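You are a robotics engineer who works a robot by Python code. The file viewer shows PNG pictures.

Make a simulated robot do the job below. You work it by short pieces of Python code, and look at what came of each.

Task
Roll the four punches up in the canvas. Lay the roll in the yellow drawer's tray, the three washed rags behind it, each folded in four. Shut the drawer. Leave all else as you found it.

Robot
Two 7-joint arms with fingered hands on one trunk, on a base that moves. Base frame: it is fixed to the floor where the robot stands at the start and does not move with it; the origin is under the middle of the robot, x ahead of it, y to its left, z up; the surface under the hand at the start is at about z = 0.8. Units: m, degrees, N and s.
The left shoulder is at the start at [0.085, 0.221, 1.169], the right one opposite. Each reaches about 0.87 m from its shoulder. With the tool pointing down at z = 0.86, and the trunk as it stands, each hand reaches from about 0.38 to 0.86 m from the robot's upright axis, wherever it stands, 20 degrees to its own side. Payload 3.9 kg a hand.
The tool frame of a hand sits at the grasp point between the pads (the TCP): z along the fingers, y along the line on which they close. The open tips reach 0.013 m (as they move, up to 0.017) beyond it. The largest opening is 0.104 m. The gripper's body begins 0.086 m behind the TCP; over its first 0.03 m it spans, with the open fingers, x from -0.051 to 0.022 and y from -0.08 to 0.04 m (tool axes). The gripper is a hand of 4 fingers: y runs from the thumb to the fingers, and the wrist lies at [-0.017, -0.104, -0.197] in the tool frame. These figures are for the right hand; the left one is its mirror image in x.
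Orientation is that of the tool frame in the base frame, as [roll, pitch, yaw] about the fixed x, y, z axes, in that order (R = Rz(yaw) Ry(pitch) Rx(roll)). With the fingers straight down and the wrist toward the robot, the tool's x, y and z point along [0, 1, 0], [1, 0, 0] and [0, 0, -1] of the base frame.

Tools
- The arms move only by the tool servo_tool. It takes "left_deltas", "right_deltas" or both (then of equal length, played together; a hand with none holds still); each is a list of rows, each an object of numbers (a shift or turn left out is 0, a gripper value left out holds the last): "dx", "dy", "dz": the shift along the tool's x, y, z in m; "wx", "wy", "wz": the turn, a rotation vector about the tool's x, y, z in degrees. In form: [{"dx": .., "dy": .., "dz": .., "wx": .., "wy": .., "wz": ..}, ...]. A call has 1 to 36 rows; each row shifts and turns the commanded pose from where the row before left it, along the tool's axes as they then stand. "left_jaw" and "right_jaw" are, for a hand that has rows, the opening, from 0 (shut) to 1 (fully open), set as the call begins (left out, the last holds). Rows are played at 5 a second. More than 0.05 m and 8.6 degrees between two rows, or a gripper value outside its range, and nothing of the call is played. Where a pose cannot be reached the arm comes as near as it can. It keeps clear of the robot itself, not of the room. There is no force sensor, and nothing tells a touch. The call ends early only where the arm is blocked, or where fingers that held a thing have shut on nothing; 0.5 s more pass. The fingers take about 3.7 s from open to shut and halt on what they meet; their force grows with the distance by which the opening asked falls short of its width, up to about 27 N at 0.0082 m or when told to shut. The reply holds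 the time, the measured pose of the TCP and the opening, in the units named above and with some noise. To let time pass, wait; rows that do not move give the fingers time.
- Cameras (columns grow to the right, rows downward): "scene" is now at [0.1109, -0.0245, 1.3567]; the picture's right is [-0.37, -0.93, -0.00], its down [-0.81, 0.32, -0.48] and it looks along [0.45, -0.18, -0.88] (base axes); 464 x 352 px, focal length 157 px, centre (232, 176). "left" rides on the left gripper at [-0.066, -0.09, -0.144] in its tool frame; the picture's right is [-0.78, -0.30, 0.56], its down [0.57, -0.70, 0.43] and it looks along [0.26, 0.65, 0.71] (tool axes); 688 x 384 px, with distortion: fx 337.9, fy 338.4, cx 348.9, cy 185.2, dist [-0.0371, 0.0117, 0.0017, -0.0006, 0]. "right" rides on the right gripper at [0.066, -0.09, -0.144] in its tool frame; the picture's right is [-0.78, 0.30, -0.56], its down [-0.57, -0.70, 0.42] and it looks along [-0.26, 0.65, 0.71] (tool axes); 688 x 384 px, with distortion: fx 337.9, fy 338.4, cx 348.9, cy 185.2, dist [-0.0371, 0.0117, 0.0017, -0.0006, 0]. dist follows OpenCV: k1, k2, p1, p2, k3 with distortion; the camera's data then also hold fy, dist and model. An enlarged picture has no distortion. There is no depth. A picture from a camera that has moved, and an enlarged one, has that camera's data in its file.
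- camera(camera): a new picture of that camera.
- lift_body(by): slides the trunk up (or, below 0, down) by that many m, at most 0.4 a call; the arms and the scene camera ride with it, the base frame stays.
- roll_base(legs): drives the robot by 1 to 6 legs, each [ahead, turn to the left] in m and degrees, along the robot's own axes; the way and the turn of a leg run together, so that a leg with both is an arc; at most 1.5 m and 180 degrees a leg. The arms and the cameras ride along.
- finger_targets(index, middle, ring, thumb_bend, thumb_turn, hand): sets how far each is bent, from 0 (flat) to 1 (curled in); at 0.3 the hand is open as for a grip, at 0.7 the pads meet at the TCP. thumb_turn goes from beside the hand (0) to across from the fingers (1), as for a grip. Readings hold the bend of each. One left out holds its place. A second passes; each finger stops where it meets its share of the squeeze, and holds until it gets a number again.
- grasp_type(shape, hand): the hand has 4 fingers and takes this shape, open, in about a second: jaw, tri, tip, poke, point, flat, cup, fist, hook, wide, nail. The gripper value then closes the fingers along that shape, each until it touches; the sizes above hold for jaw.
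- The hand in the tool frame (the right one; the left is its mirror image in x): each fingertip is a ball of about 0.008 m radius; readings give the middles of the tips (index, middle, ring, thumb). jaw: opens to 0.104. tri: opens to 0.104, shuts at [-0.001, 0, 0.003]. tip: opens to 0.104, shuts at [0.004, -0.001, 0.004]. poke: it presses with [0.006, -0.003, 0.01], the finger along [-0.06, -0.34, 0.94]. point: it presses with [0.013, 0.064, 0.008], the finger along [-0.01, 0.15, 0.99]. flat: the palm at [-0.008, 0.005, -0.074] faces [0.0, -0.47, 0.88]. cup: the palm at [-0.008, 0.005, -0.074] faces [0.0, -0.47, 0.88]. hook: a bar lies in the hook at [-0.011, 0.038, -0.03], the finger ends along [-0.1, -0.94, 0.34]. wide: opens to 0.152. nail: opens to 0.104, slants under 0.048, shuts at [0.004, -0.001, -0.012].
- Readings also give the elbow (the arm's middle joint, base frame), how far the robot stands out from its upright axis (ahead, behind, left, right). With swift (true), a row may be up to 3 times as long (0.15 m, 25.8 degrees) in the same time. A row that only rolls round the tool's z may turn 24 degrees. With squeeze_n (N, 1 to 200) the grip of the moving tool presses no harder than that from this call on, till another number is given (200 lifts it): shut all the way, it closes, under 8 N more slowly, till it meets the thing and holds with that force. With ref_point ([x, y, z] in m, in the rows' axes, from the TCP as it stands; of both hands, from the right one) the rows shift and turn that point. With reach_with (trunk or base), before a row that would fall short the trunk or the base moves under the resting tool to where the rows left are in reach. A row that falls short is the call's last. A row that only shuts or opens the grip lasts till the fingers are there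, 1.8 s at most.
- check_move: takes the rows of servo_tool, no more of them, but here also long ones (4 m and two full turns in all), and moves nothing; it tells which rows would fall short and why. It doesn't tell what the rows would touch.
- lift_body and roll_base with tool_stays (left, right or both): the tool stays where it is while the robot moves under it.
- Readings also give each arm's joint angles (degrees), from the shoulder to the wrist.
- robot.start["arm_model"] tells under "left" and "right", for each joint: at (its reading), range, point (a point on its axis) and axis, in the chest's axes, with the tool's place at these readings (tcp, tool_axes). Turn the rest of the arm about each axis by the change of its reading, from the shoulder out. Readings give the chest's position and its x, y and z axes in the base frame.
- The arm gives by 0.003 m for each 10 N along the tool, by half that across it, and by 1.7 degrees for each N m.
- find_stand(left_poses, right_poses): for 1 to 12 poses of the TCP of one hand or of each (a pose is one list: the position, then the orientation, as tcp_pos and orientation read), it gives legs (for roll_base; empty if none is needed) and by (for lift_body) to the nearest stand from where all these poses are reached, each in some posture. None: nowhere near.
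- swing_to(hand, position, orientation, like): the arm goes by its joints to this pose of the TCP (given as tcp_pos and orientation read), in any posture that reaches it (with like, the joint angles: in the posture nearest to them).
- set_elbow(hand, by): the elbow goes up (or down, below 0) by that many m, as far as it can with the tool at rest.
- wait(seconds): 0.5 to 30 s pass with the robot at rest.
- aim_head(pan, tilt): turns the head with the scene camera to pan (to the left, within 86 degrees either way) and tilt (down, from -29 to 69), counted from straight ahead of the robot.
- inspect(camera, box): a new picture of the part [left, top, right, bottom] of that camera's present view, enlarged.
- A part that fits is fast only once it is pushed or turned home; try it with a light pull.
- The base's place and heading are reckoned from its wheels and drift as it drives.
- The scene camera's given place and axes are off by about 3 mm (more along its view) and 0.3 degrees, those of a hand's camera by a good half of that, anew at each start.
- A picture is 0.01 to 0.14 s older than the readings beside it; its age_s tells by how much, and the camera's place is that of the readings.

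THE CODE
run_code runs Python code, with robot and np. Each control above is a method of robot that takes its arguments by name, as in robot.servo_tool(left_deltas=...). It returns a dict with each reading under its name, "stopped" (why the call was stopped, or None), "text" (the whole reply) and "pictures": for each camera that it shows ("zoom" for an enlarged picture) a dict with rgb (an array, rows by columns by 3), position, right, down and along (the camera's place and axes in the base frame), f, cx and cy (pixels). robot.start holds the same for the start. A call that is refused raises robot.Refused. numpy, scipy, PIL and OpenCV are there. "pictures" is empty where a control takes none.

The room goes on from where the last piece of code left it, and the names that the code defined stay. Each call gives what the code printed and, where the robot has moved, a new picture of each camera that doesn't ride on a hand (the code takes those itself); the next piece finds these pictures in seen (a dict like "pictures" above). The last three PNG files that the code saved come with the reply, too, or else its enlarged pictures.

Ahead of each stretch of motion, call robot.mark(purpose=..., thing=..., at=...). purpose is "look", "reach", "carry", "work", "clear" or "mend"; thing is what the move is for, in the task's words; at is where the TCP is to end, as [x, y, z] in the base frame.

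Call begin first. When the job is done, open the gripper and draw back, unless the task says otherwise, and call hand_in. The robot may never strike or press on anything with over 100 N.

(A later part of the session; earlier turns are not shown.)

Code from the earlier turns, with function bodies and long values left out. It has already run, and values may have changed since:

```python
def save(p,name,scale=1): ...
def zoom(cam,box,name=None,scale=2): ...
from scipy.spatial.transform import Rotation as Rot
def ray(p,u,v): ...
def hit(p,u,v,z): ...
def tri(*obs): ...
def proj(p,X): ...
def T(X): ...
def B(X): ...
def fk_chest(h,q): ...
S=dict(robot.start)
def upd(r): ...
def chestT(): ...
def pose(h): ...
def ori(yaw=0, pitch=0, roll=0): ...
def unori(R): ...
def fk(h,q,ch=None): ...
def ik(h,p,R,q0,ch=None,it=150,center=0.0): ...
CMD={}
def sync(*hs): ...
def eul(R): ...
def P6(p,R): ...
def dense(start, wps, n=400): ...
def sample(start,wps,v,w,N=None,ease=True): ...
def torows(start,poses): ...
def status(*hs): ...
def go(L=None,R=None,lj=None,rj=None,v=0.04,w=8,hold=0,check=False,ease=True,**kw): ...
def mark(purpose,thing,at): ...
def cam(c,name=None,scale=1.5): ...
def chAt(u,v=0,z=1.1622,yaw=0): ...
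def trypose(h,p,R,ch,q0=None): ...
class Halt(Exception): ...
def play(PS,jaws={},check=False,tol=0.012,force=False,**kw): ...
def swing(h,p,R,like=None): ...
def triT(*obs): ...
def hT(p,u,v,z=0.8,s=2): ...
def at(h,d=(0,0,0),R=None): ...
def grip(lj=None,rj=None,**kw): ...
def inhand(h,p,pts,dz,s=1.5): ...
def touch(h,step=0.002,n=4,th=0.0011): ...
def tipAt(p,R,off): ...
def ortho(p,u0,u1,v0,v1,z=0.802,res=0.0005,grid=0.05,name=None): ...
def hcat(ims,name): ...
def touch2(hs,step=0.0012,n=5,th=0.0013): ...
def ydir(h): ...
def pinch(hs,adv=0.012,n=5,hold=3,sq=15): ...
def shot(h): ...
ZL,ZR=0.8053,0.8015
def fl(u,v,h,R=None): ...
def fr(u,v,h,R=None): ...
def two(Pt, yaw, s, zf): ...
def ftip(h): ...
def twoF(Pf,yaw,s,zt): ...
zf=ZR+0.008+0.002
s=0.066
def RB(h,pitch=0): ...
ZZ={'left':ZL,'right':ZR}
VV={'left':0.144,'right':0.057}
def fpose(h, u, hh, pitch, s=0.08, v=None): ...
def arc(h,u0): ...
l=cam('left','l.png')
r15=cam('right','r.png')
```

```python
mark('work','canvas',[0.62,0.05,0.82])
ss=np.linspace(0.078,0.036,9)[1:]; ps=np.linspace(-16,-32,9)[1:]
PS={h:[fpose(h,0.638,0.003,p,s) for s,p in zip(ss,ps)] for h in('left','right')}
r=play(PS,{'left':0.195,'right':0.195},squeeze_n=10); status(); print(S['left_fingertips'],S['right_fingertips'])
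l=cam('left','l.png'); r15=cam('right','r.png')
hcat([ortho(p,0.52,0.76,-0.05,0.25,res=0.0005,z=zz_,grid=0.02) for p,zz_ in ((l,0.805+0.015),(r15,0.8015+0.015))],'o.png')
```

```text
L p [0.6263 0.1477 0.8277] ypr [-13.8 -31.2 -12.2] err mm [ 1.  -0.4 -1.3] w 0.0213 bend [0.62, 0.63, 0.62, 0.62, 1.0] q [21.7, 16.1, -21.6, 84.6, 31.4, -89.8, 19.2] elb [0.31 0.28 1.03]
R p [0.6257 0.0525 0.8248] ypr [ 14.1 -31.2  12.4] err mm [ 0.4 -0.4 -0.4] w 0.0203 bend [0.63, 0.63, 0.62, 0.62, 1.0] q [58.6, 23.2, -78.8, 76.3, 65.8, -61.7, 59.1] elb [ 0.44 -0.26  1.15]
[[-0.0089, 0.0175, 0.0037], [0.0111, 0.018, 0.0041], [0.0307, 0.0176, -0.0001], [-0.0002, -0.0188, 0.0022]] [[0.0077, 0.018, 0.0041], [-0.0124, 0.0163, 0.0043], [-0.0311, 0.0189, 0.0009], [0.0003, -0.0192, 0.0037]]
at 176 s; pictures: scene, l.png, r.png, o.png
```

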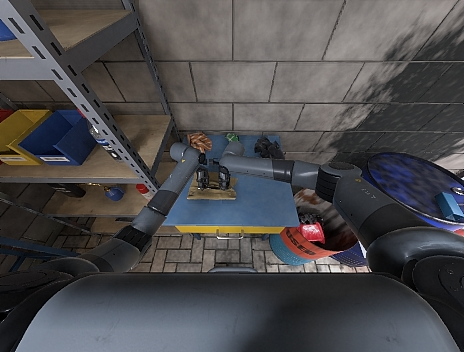

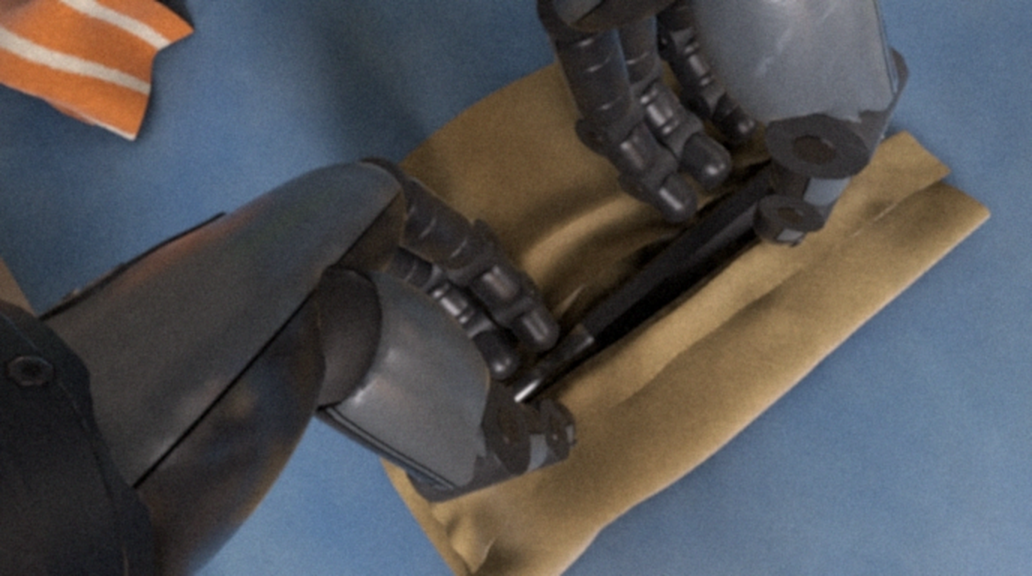

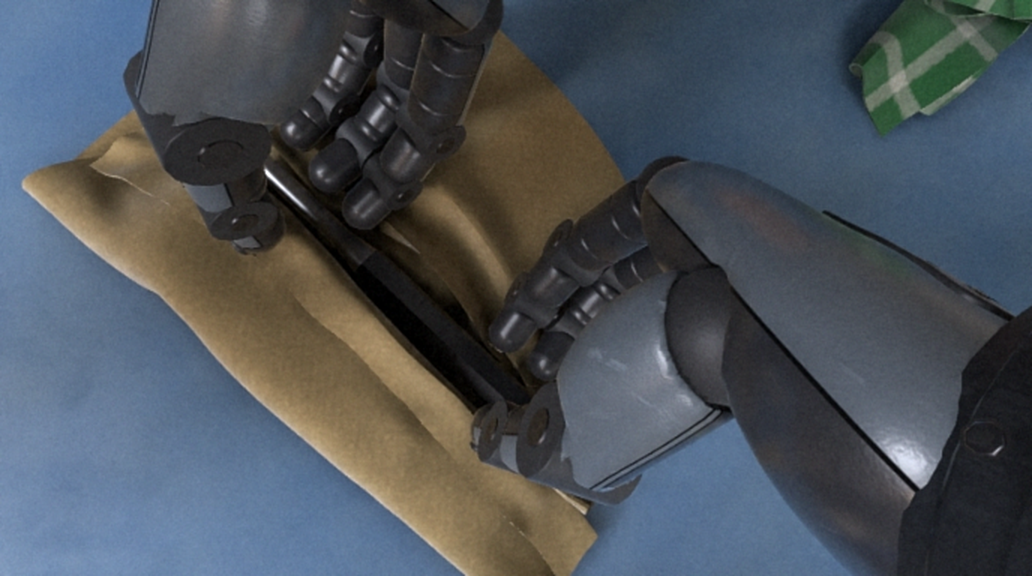

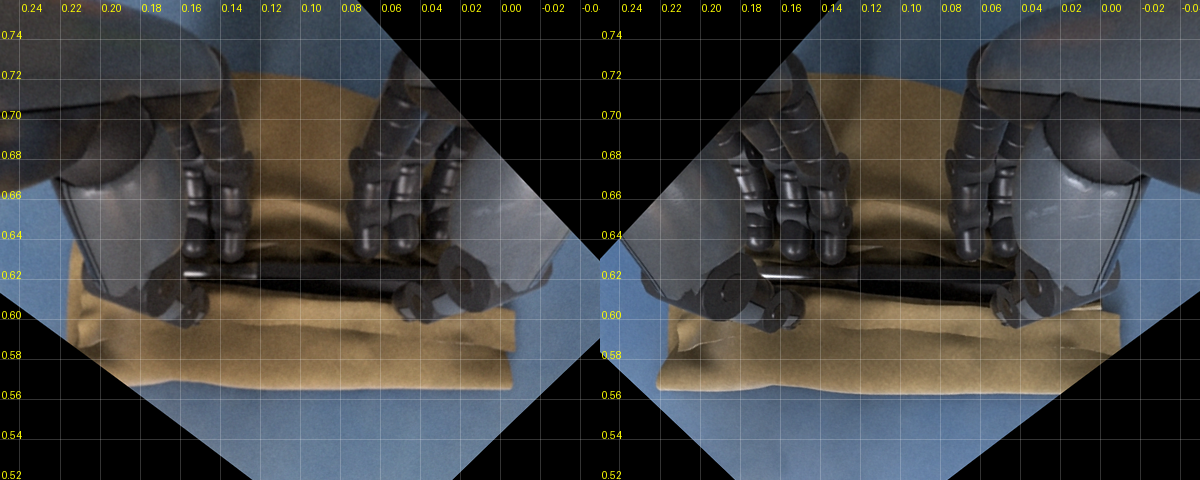

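```python
r=go(L=[fpose('left',0.636,0.003,-27,0.036),fpose('left',0.636,0.003,-18.5,0.036)],R=[fpose('right',0.629,0.003,-27,0.036),fpose('right',0.629,0.003,-18.5,0.036)],v=0.006,w=3); status()
ims=[shot('left'),shot('right')]
r=upd(robot.finger_targets(index=0.73,middle=0.73,ring=0.73,hand='right')); status('right'); print(S['right_fingertips'])
r=upd(robot.finger_targets(index=0.73,middle=0.73,ring=0.73,hand='left')); status('left'); print(S['left_fingertips'])
l=cam('left','l.png'); r15=cam('right','r.png')
hcat([ortho(p,0.52,0.76,-0.05,0.25,res=0.0005,z=zz_,grid=0.02) for p,zz_ in ((l,0.805+0.015),(r15,0.8015+0.015))],'o.png')
```

```text
L p [0.6208 0.1478 0.8251] ypr [-12.4 -18.4  -8.8] err mm [ 0.1 -0.2 -0.5] w 0.0213 bend [0.62, 0.63, 0.62, 0.62, 1.0] q [11.7, 17.7, -23.4, 96.5, 23.1, -79.3, 19.5] elb [0.26 0.3  1.01]
R p [0.6143 0.0524 0.8223] ypr [ 12.9 -18.    8.9] err mm [ 0.7 -0.6  0.5] w 0.0203 bend [0.62, 0.63, 0.62, 0.62, 1.0] q [54.4, 28.9, -83.2, 89.7, 43.3, -57.6, 74.0] elb [ 0.42 -0.3   1.14]
R p [0.6142 0.0525 0.8223] ypr [ 13.  -18.1   8.9] err mm [ 0.5 -0.4  0.5] w 0.0151 bend [0.7, 0.73, 0.73, 0.62, 1.0] q [54.4, 28.9, -83.1, 89.7, 43.4, -57.6, 73.9] elb [ 0.42 -0.3   1.14]
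[[0.0082, 0.0099, 0.0017], [-0.0105, 0.0019, -0.0011], [-0.0297, 0.002, -0.0045], [0.0003, -0.0192, 0.0037]]
L p [0.6209 0.1479 0.825 ] ypr [-12.4 -18.4  -8.8] err mm [ 0.3 -0.2 -0.6] w 0.0076 bend [0.72, 0.73, 0.73, 0.62, 1.0] q [11.8, 17.7, -23.4, 96.4, 23.1, -79.3, 19.4] elb [0.26 0.3  1.01]
[[-0.0062, 0.0029, -0.0007], [0.0104, 0.0027, -0.0015], [0.0301, 0.0027, -0.0045], [-0.0002, -0.0188, 0.0022]]
at 180 s; pictures: scene, l.png, r.png, o.png
```

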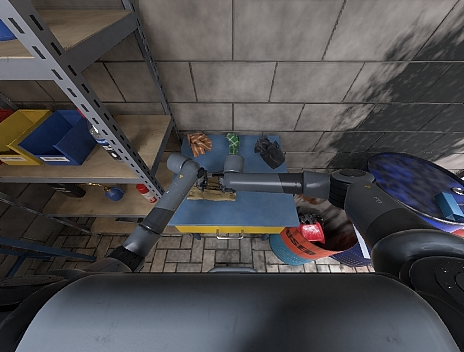

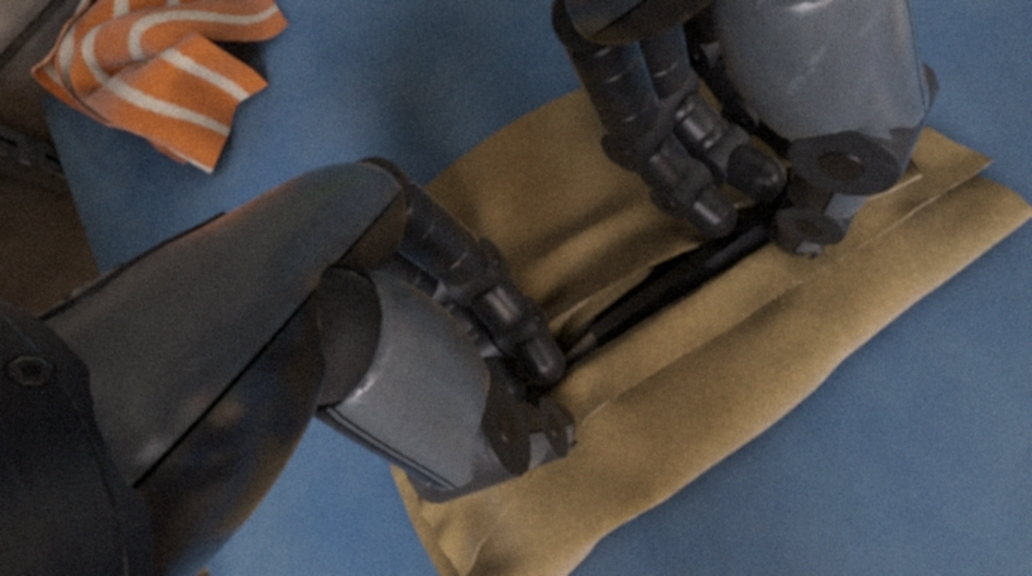

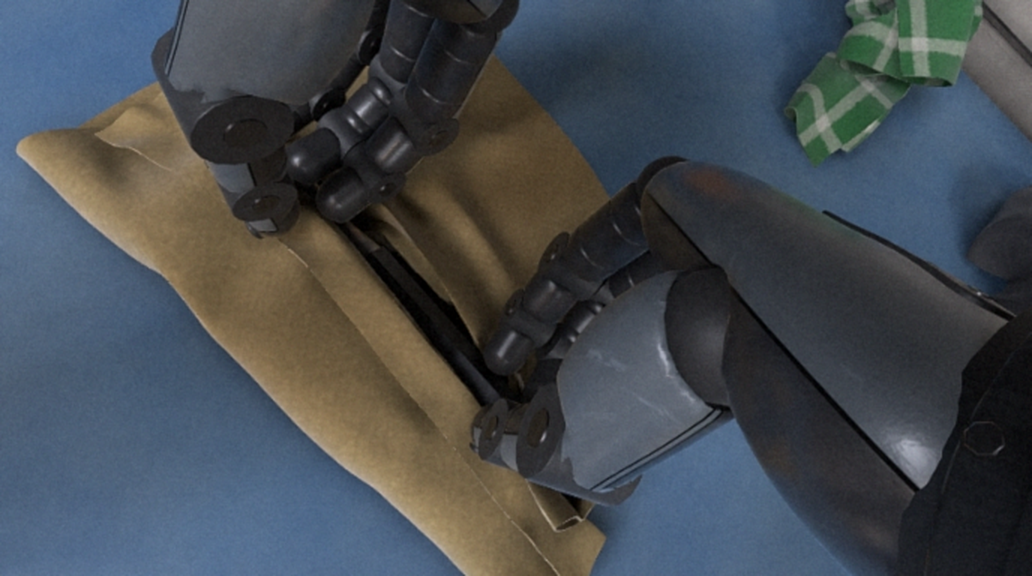

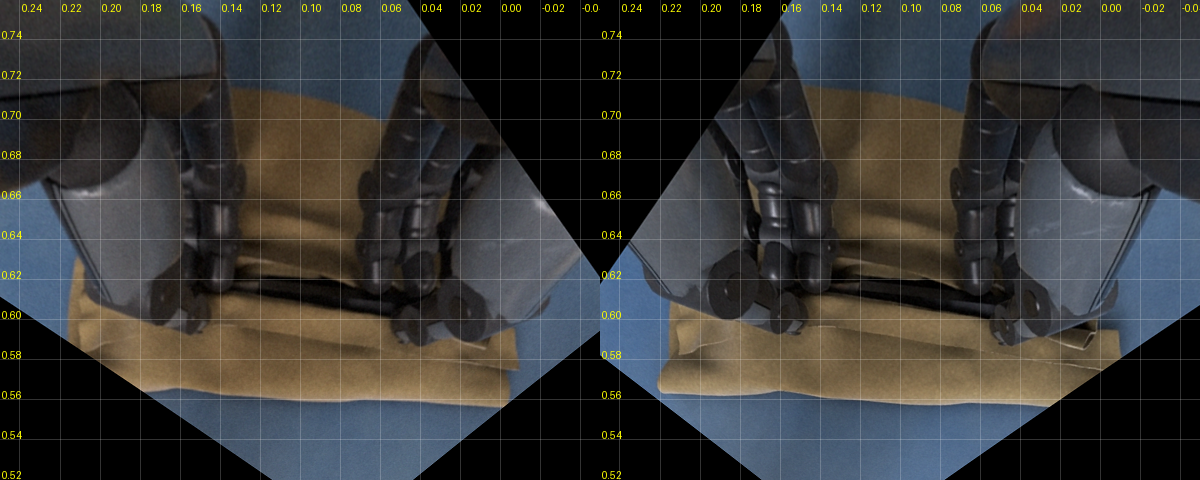

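```python
mark('clear','canvas',[0.62,-0.02,0.875])
r=go(L=at('left',(0.003,0,0.012)),R=at('right',(0.003,0,0.012)),lj=0.3,rj=0.3,v=0.004)
r=go(L=[at('left',(0,0.005,0.025)),([0.60,0.225,0.885],ori(-10,0))],R=[at('right',(0,-0.005,0.025)),([0.62,-0.05,0.885],ori(25,0))],v=0.025); status()
l=cam('left','l.png'); r15=cam('right'); z3=zoom('scene',[172,155,262,225],'z.png')
hcat([ortho(p,0.52,0.76,-0.05,0.25,res=0.0006,z=zz_,grid=0.02) for p,zz_ in ((l,0.805+0.008),(r15,0.8015+0.008),(z3,0.81))],'o.png')
```

```text
L p [0.6006 0.2251 0.8849] ypr [-9.9  0.2  0.2] err mm [ 0.6  0.1 -0.1] w 0.0305 bend [0.58, 0.58, 0.58, 0.58, 1.0] q [-5.2, 26.5, -18.5, 118.7, 13.0, -67.9, 17.6] elb [0.17 0.34 1.02]
R p [ 0.6204 -0.0502  0.8853] ypr [25.2  0.1 -0.1] err mm [ 0.4 -0.2  0.3] w 0.0305 bend [0.58, 0.58, 0.58, 0.59, 1.0] q [50.1, 53.8, -83.9, 113.5, 20.6, -50.3, 70.2] elb [ 0.38 -0.41  1.18]
at 183 s; pictures: scene, l.png, z.png, o.png
```

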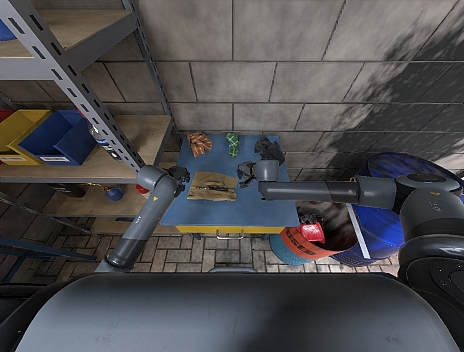

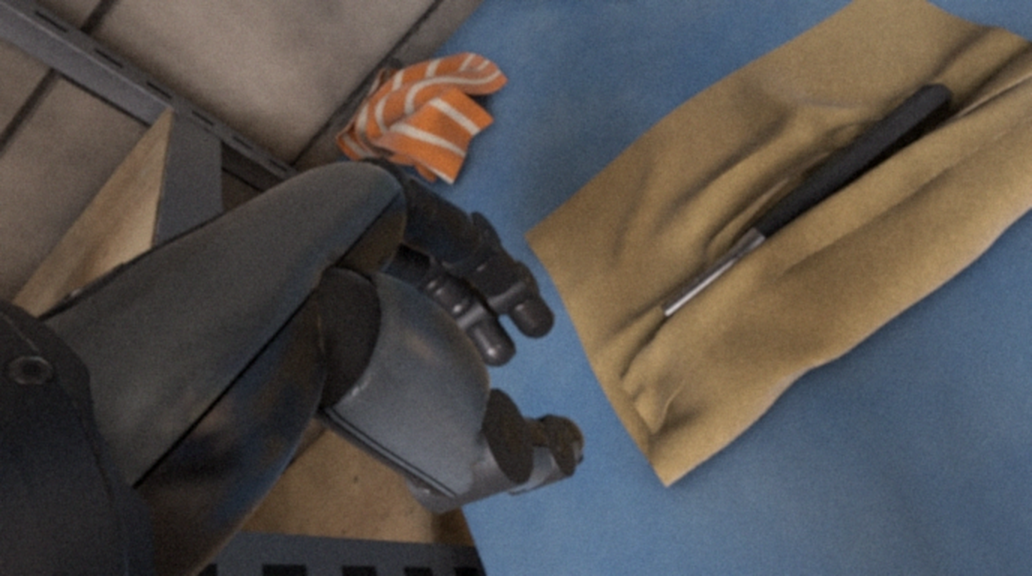

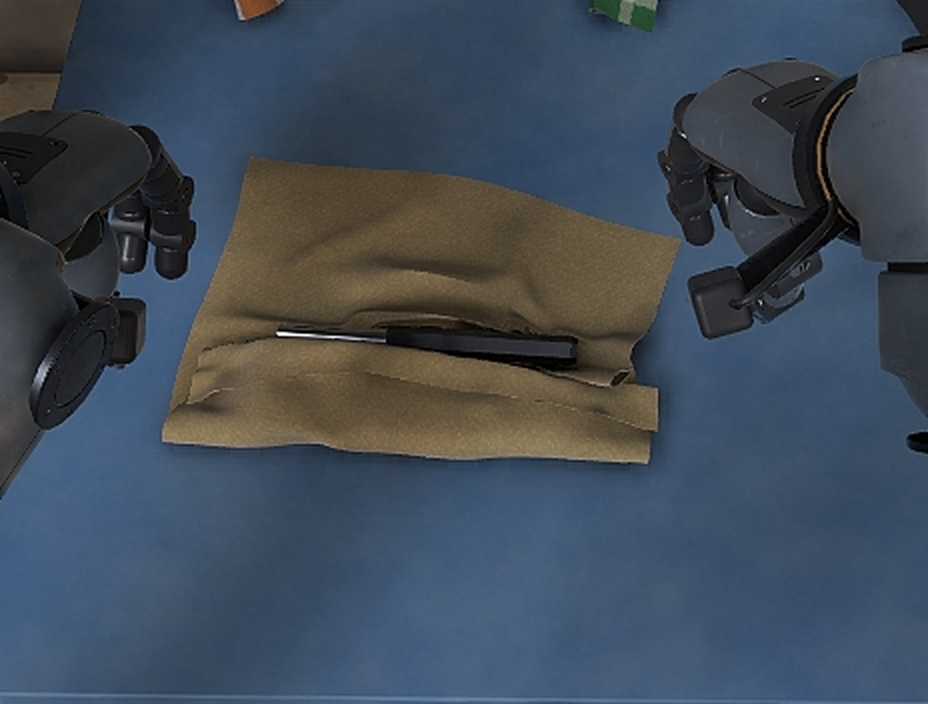

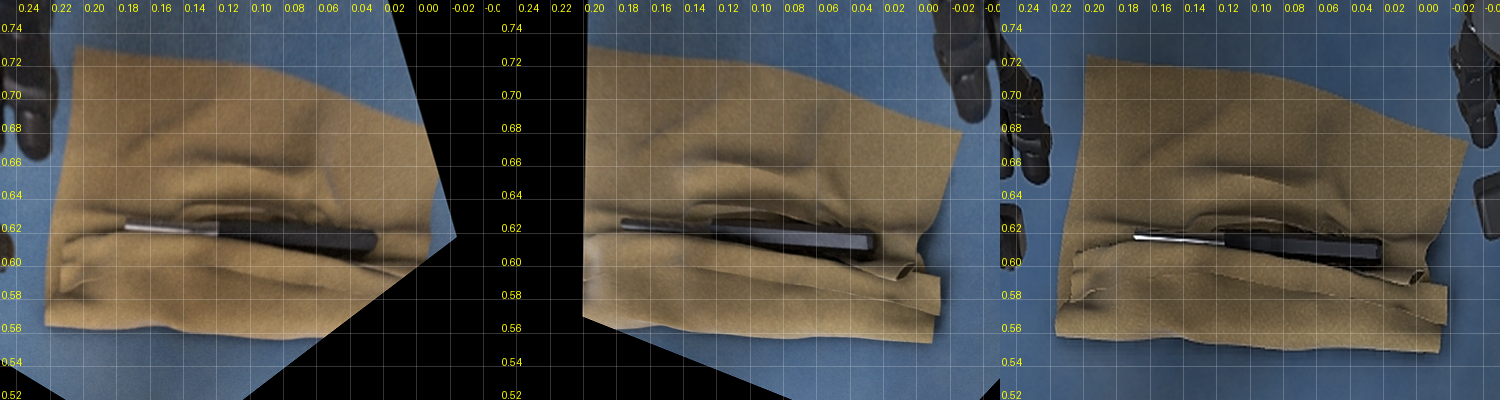

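```python
def tpose(h,u,v,hh,yaw=None,pitch=12,s=0.046):
    if yaw is None: yaw=15 if h=='right' else -12
    return tipAt([u,v,ZZ[h]+0.009+hh],ori(yaw,pitch),[0,-s/2,0.003])
def guard(*hs,lim=0.006):
    for h in hs:
        e=pose(h)[0]-CMD[h][0]
        if np.linalg.norm(e)>lim: status(h); raise Halt('pressing '+h)
mark('mend','canvas',[0.757,0.015,0.82])
r=go(L=[tpose('left',0.69,0.14,0.035),tpose('left',0.703,0.125,0.012),tpose('left',0.703,0.125,0.0)],R=[tpose('right',0.66,-0.01,0.035),tpose('right',0.668,0.0,0.012),tpose('right',0.668,0.0,0.0)],v=0.02,w=5)
touch2(['left','right'],th=0.002); guard('left','right')
r=go(L=at('left',(0.022,0.003,0)),R=at('right',(0.066,0.016,0)),v=0.01); status()
l=cam('left','l.png'); r15=cam('right','r.png'); z3=zoom('scene',[172,155,262,225],'z.png')
```

```text
left touch z 0.8237 cmd 0.8208
right touch z 0.8198 cmd 0.8170
L p [0.7454 0.1227 0.8235] ypr [-11.7  11.9  -0.1] err mm [-1.  -0.7  2.7] w 0.0308 bend [0.58, 0.58, 0.58, 0.58, 1.0] q [16.0, 12.5, -27.0, 79.6, 0.3, -41.7, 24.5] elb [0.28 0.27 1.01]
R p [0.7529 0.0229 0.8197] ypr [15.2 11.7  0.2] err mm [-2.2  1.2  2.7] w 0.0305 bend [0.58, 0.58, 0.58, 0.58, 1.0] q [50.0, 24.0, -82.4, 68.1, 3.6, -38.8, 83.7] elb [ 0.41 -0.28  1.11]
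at 189 s; pictures: scene, l.png, r.png, z.png
```

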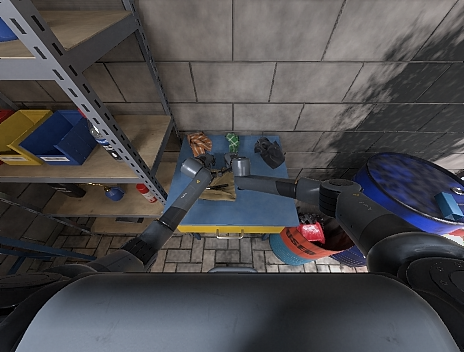

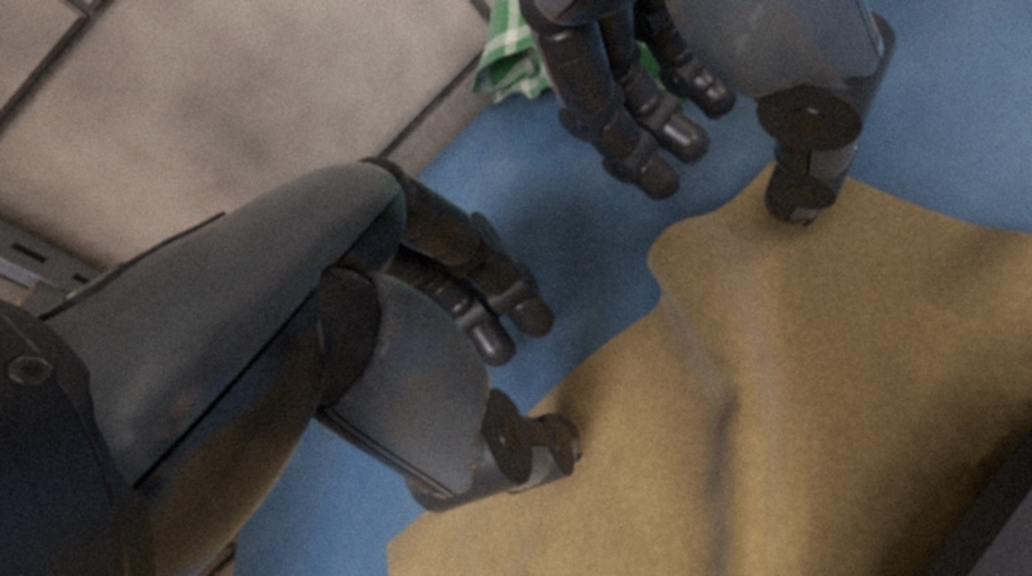

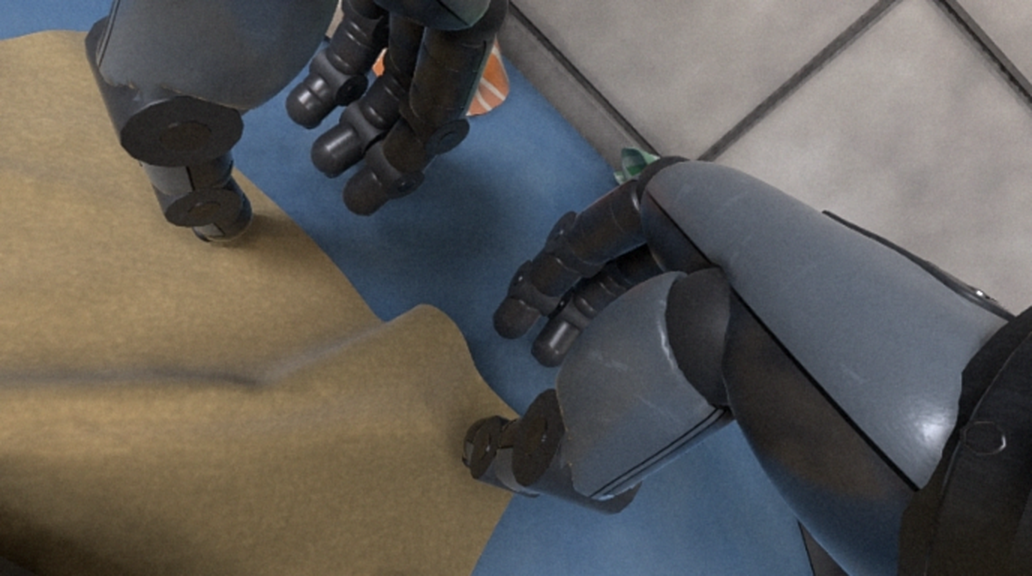

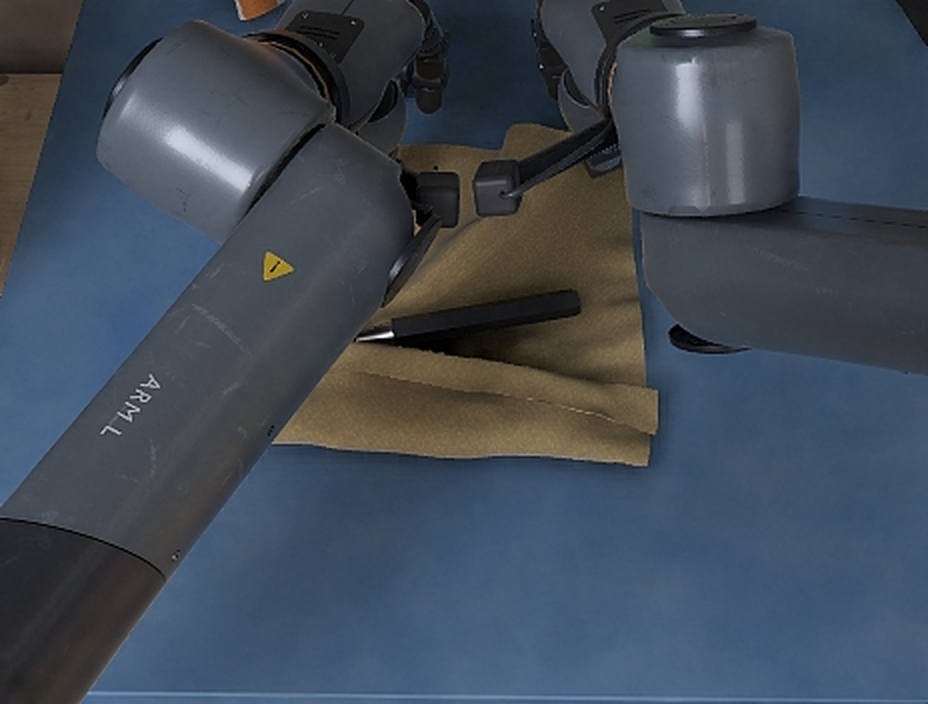

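```python
r=go(R=at('right',(0.003,-0.018,0)),v=0.01)
mark('mend','canvas',[0.61,0.0,0.84])
r=go(L=[at('left',(0,0,0.02)),tpose('left',0.64,0.185,0.04),tpose('left',0.595,0.203,0.025,yaw=-5)],R=[at('right',(0,0,0.02)),tpose('right',0.63,0.0,0.04),tpose('right',0.578,0.0,0.025,yaw=10)],v=0.03); status()
l=cam('left','l.png'); r15=cam('right'); z3=zoom('scene',[172,155,262,225],'z.png')
hcat([ortho(p,0.52,0.76,-0.05,0.25,res=0.0006,z=zz_,grid=0.02) for p,zz_ in ((l,0.805+0.008),(r15,0.8015+0.008),(z3,0.81))],'o.png')
```

```text
L p [0.617  0.2016 0.8465] ypr [-5.1 11.9  0.2] err mm [ 0.2  0.5 -0.5] w 0.0297 bend [0.58, 0.58, 0.58, 0.59, 1.0] q [-10.2, 20.8, -23.3, 110.9, -5.6, -47.8, 27.5] elb [0.14 0.31 1.01]
R p [0.6001 0.0039 0.8434] ypr [10.1 12.   0.2] err mm [0.6 0.1 0.2] w 0.0294 bend [0.58, 0.58, 0.58, 0.59, 1.0] q [37.7, 38.2, -84.2, 104.6, -10.6, -63.8, 92.8] elb [ 0.36 -0.36  1.1 ]
at 192 s; pictures: scene, l.png, z.png, o.png
```

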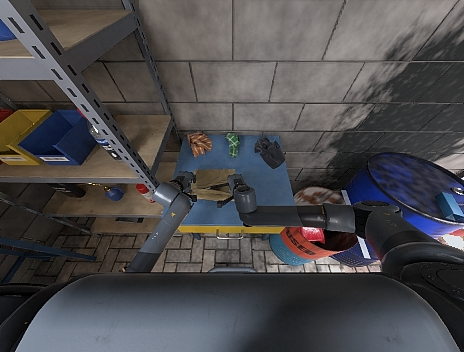

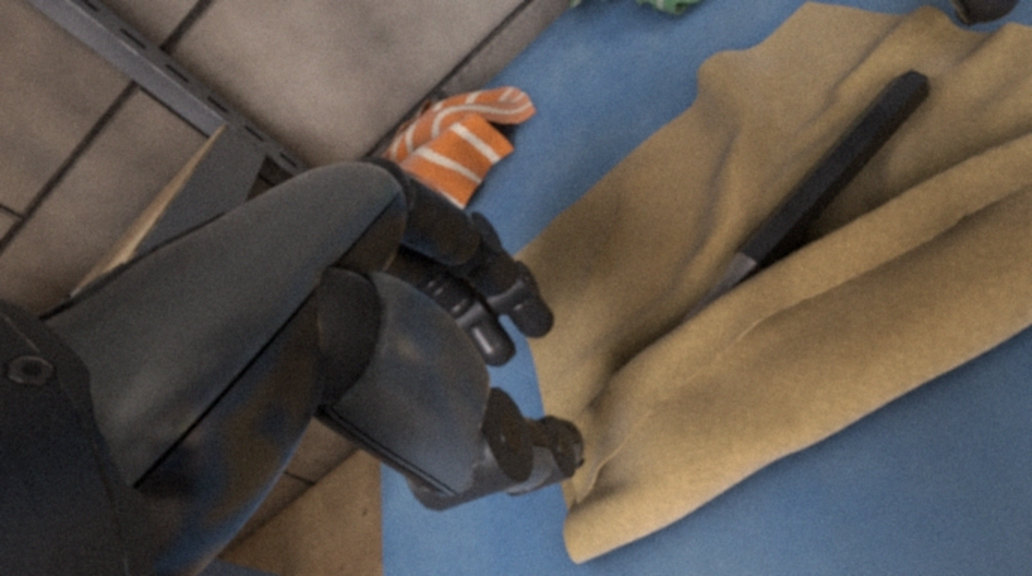

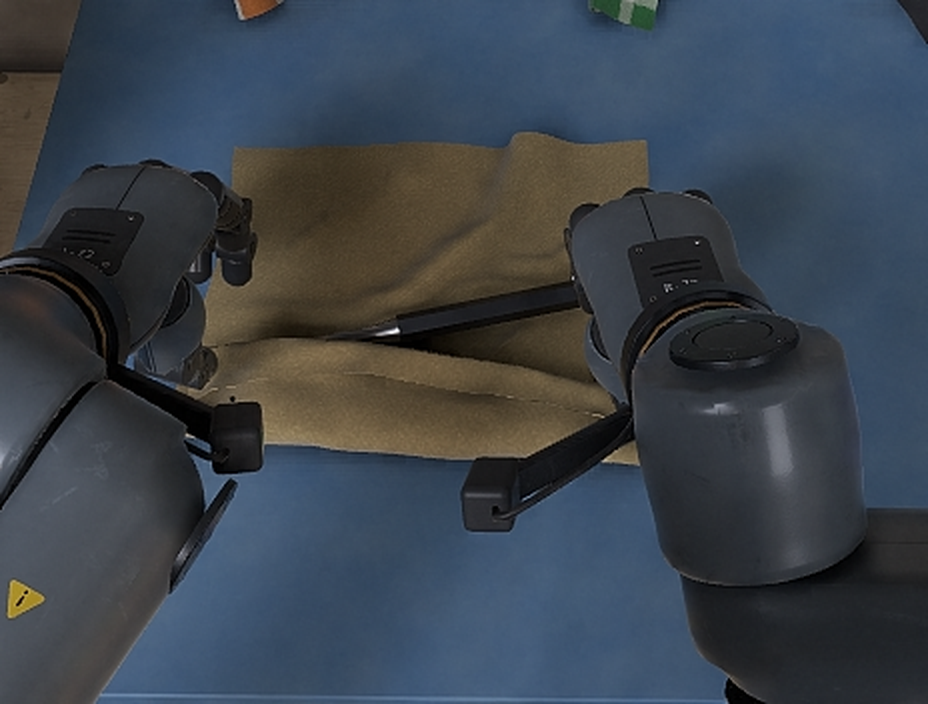

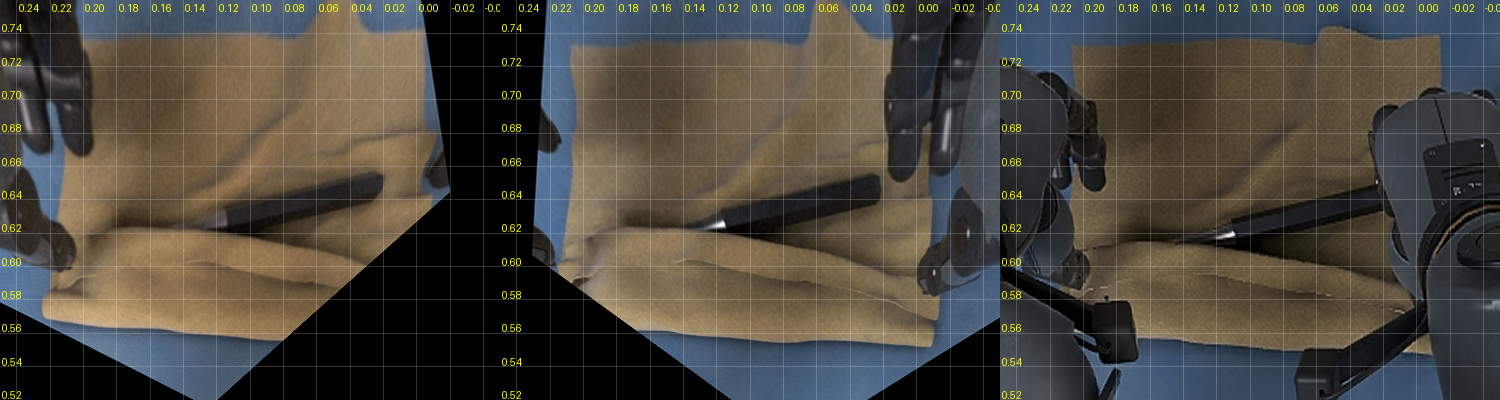

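```python
mark('mend','canvas',[0.515,0.0,0.82])
r=go(L=tpose('left',0.598,0.204,0.001,yaw=-5),R=tpose('right',0.577,0.002,0.001,yaw=10),v=0.01)
touch2(['left','right'],th=0.0015); guard('left','right')
ims=[shot('left'),shot('right')]
r=go(L=at('left',(-0.05,0.001,-0.0005)),R=at('right',(-0.042,-0.002,-0.0005)),v=0.012); status()
l=cam('left','l.png'); r15=cam('right','r.png'); hcat(ims,'st.png')
```

```text
left touch z 0.8237 cmd 0.8218
right touch z 0.8202 cmd 0.8180
L p [0.5709 0.2024 0.8238] ypr [-5.1 12.1  0.2] err mm [ 1.1 -0.7  2.5] w 0.0321 bend [0.58, 0.58, 0.58, 0.57, 1.0] q [-19.0, 20.1, -24.1, 113.5, -10.3, -42.4, 28.0] elb [0.09 0.31 1.01]
R p [0.5573 0.005  0.8197] ypr [10.3 12.   0.3] err mm [0.7 1.2 2.2] w 0.0321 bend [0.58, 0.58, 0.58, 0.57, 1.0] q [32.9, 37.8, -86.9, 105.6, -17.4, -65.5, 95.8] elb [ 0.34 -0.36  1.08]
at 196 s; pictures: scene, l.png, r.png, st.png
```

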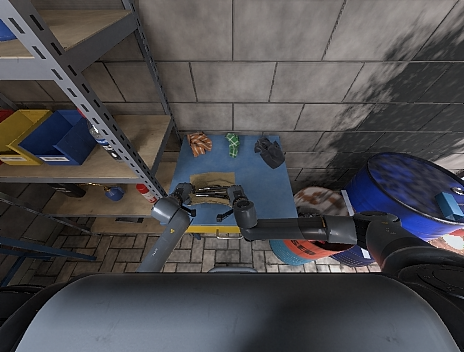

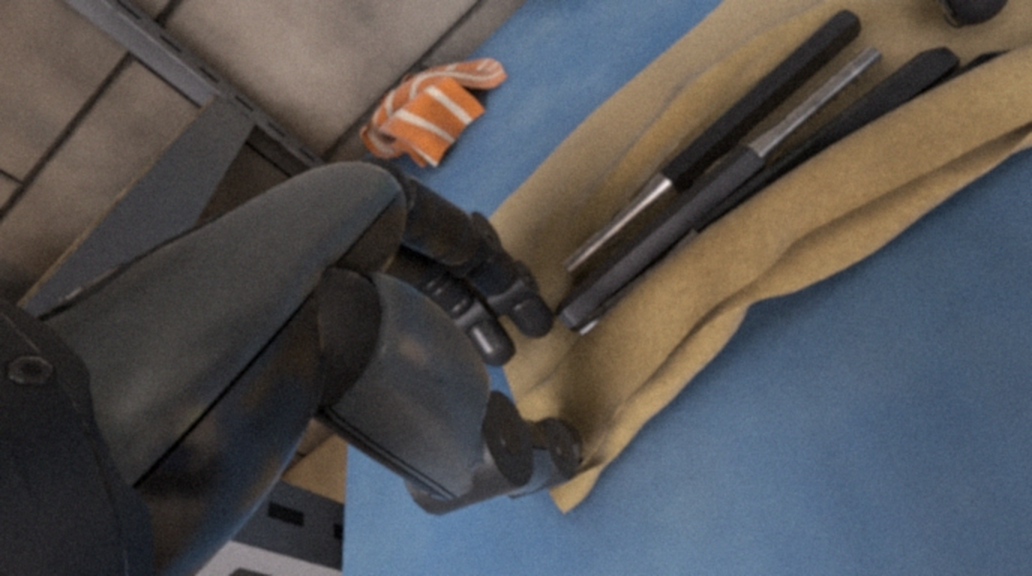

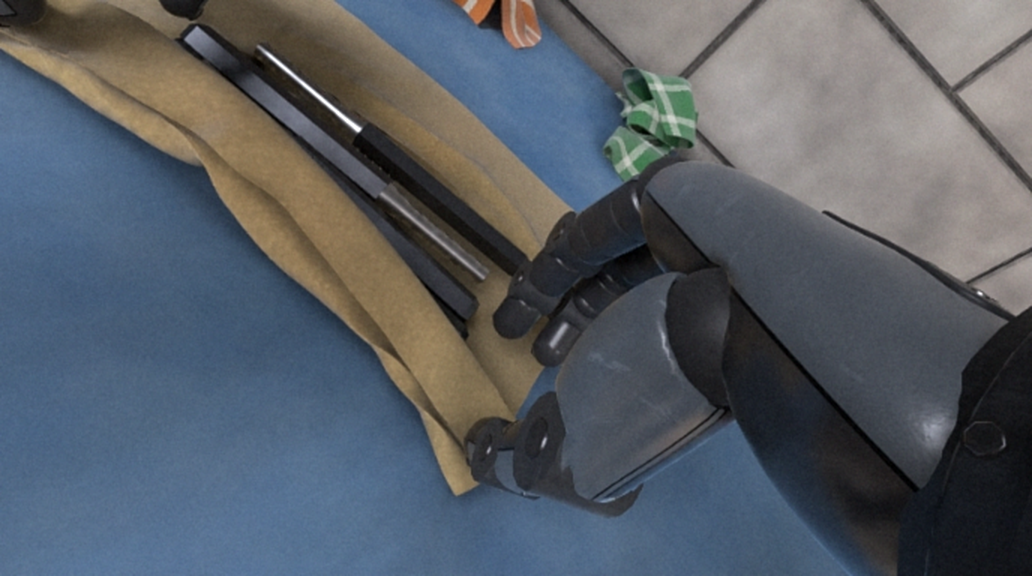

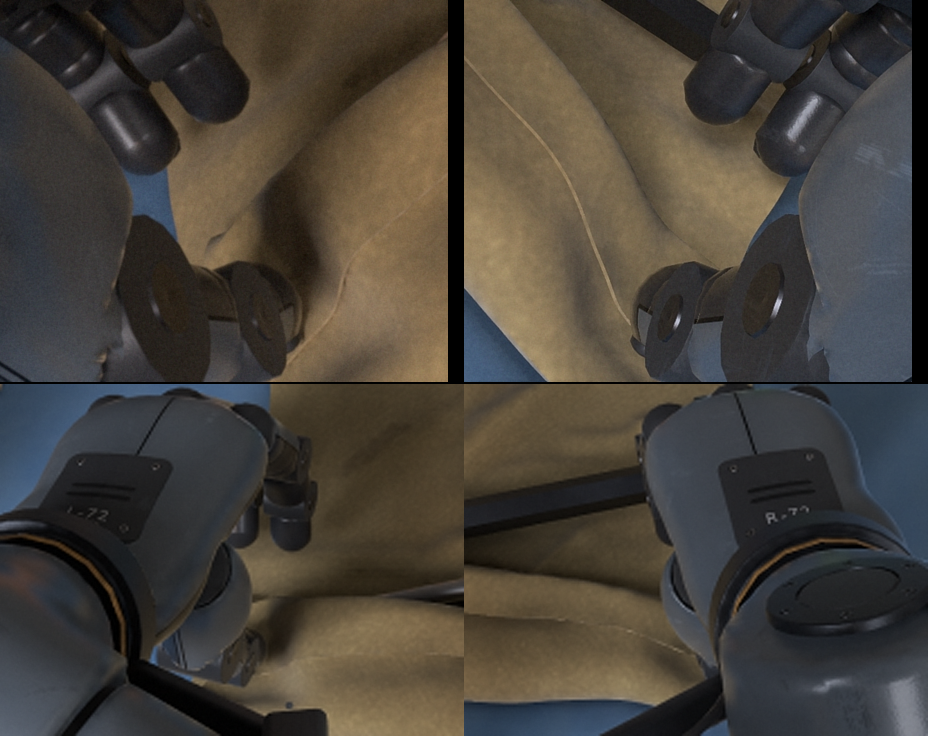

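```python
z3=zoom('scene',[172,155,262,225],'z.png')
hcat([ortho(p,0.48,0.76,-0.05,0.25,res=0.0006,z=zz_,grid=0.02) for p,zz_ in ((l,0.805+0.004),(r15,0.8015+0.004),(z3,0.806))],'o.png')
```

```text
at 196 s; pictures: z.png, o.png
```

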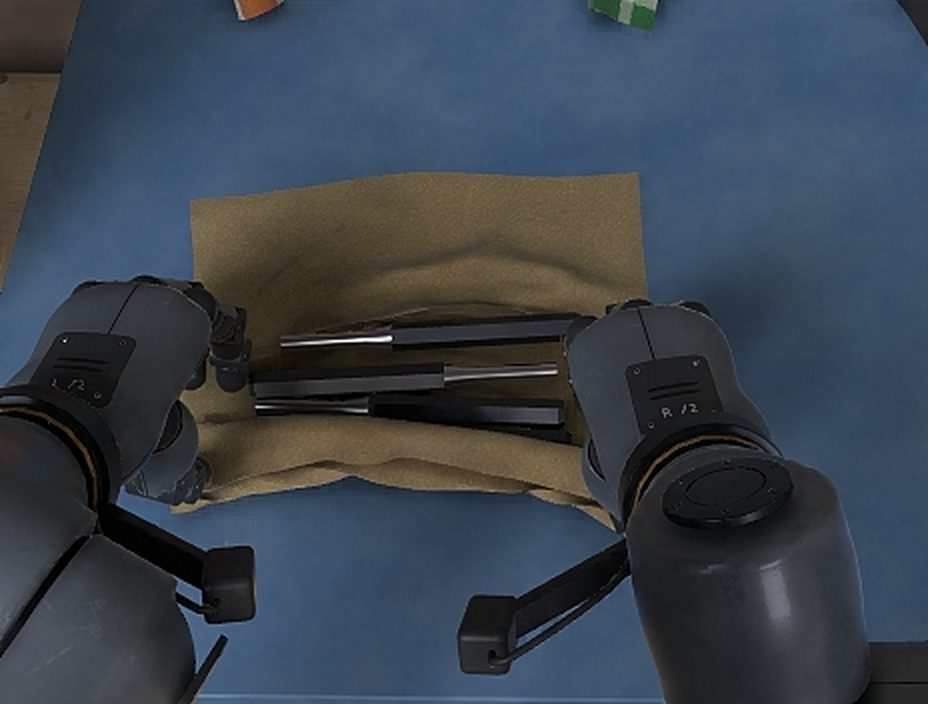

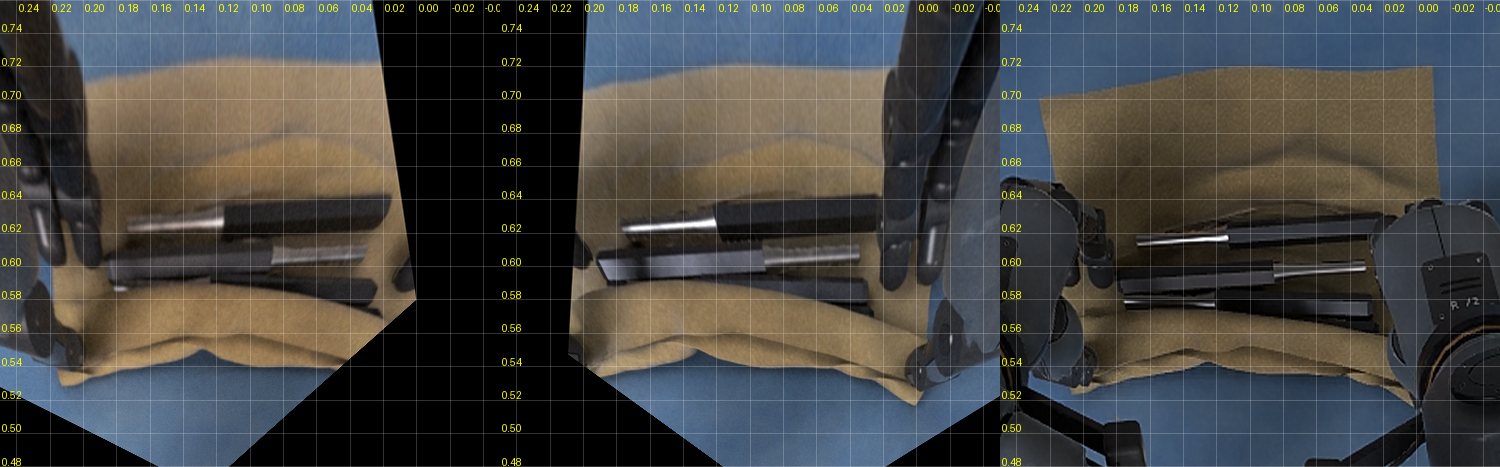

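```python
r=go(L=[at('left',(-0.005,0.0005,0.0017)),at('left',(-0.04,0.003,0.0017))],R=[at('right',(-0.005,-0.0005,0.0015)),at('right',(-0.035,-0.003,0.0015))],v=0.01); status()
l=cam('left','l.png'); r15=cam('right'); z3=zoom('scene',[172,155,262,225],'z.png')
hcat([ortho(p,0.44,0.76,-0.05,0.25,res=0.0006,z=zz_,grid=0.02) for p,zz_ in ((l,0.805+0.004),(r15,0.8015+0.004),(z3,0.806))],'o.png')
```

```text
L p [0.5296 0.2063 0.8229] ypr [-5.1 11.9  0.1] err mm [-0.2  0.2 -0.1] w 0.0319 bend [0.58, 0.58, 0.58, 0.57, 1.0] q [-26.8, 20.9, -24.3, 118.4, -12.7, -40.0, 28.0] elb [0.05 0.31 1.03]
R p [0.5212 0.0009 0.8197] ypr [10.2 11.9  0.2] err mm [-0.4  0.1  0.7] w 0.0313 bend [0.58, 0.58, 0.58, 0.58, 1.0] q [30.2, 39.3, -89.2, 109.9, -21.0, -68.9, 97.1] elb [ 0.32 -0.37  1.08]
at 198 s; pictures: scene, l.png, z.png, o.png
```

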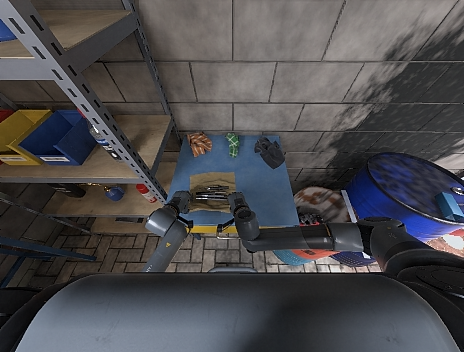

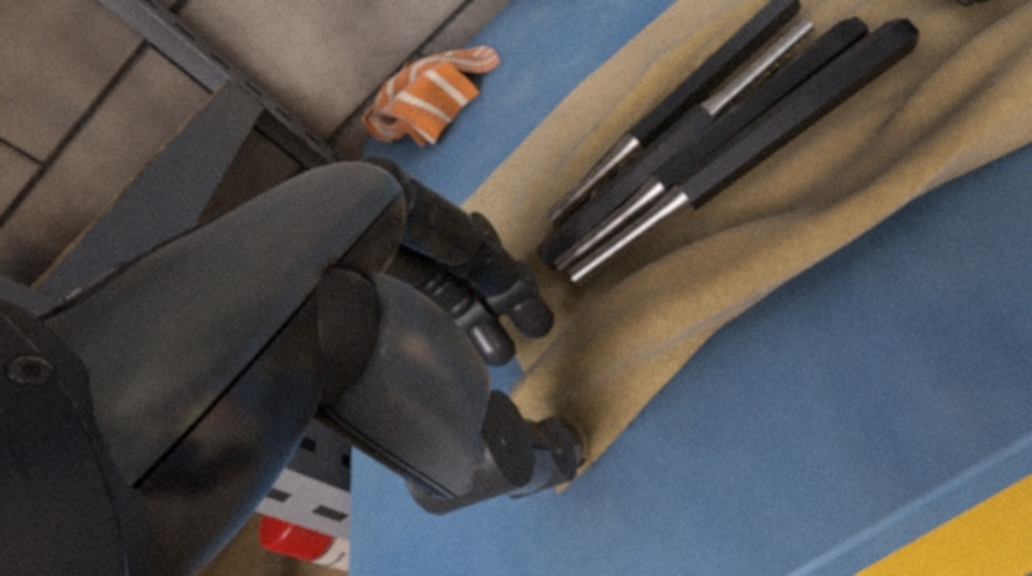

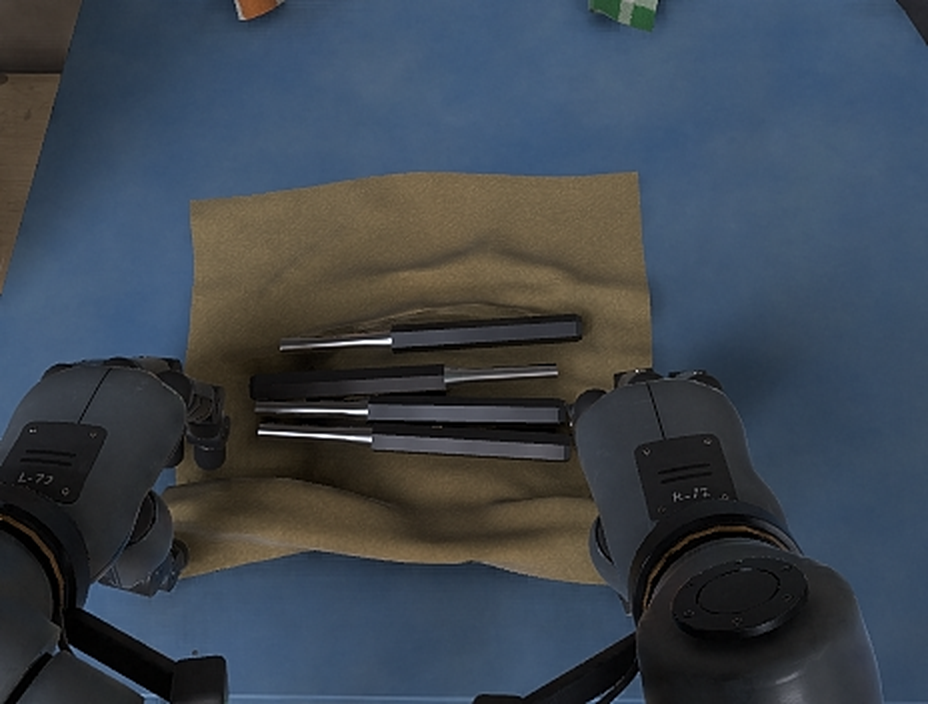

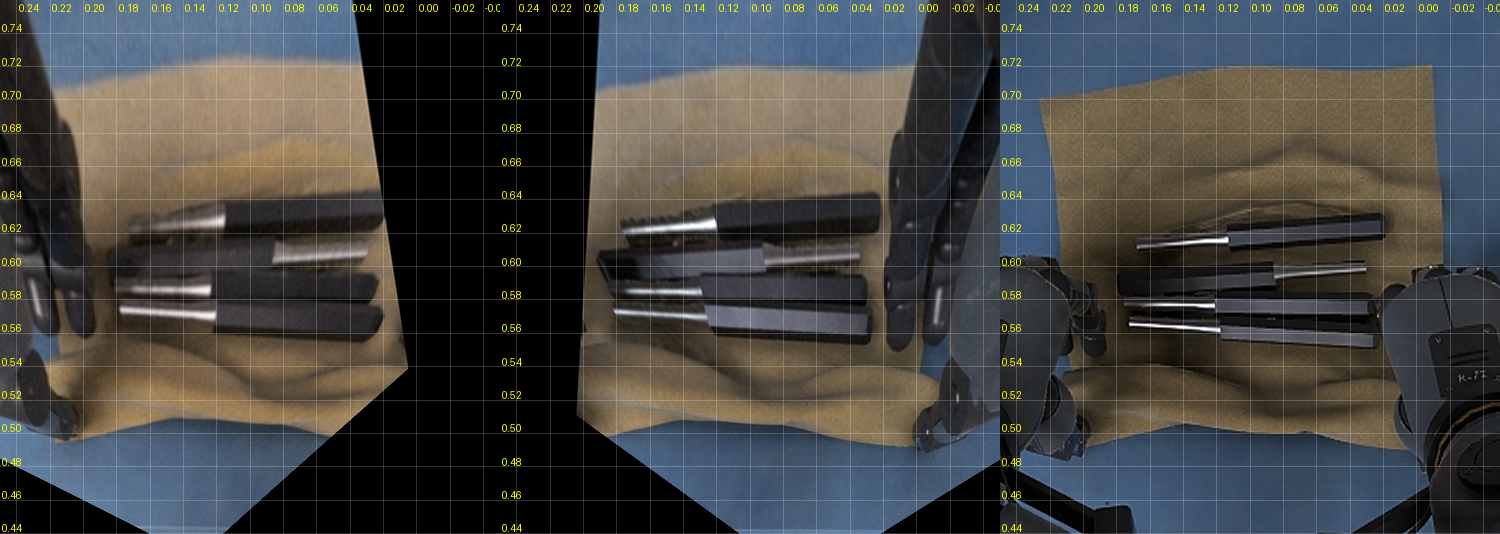

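```python
r=go(L=at('left',(-0.018,0.002,-0.0005)),R=at('right',(-0.016,-0.002,-0.0003)),v=0.01); status()
mark('reach','canvas',[0.49,0.015,0.84])
r=go(L=[at('left',(0,0,0.02)),([0.495,0.195,0.855],ori(-45,4)),([0.488,0.185,0.84],ori(-88,0))],R=[at('right',(0,0,0.02)),([0.495,0.01,0.85],ori(45,4)),([0.485,0.015,0.838],ori(88,0))],lj=0.37,rj=0.37,v=0.02,check=True)
```

```text
L p [0.5116 0.2079 0.8225] ypr [-5.1 12.   0.1] err mm [-0.2 -0.2 -0. ] w 0.0302 bend [0.58, 0.58, 0.58, 0.58, 1.0] q [-30.4, 21.2, -24.4, 120.4, -13.9, -38.5, 28.0] elb [0.03 0.31 1.03]
R p [ 0.5061 -0.0014  0.8191] ypr [10.2 11.9  0.2] err mm [ 0.5 -0.2  0.4] w 0.0313 bend [0.58, 0.58, 0.58, 0.58, 1.0] q [29.6, 40.1, -90.7, 111.6, -22.7, -70.3, 98.2] elb [ 0.32 -0.37  1.08]
13 rows: ok
at 199 s; pictures: scene
```

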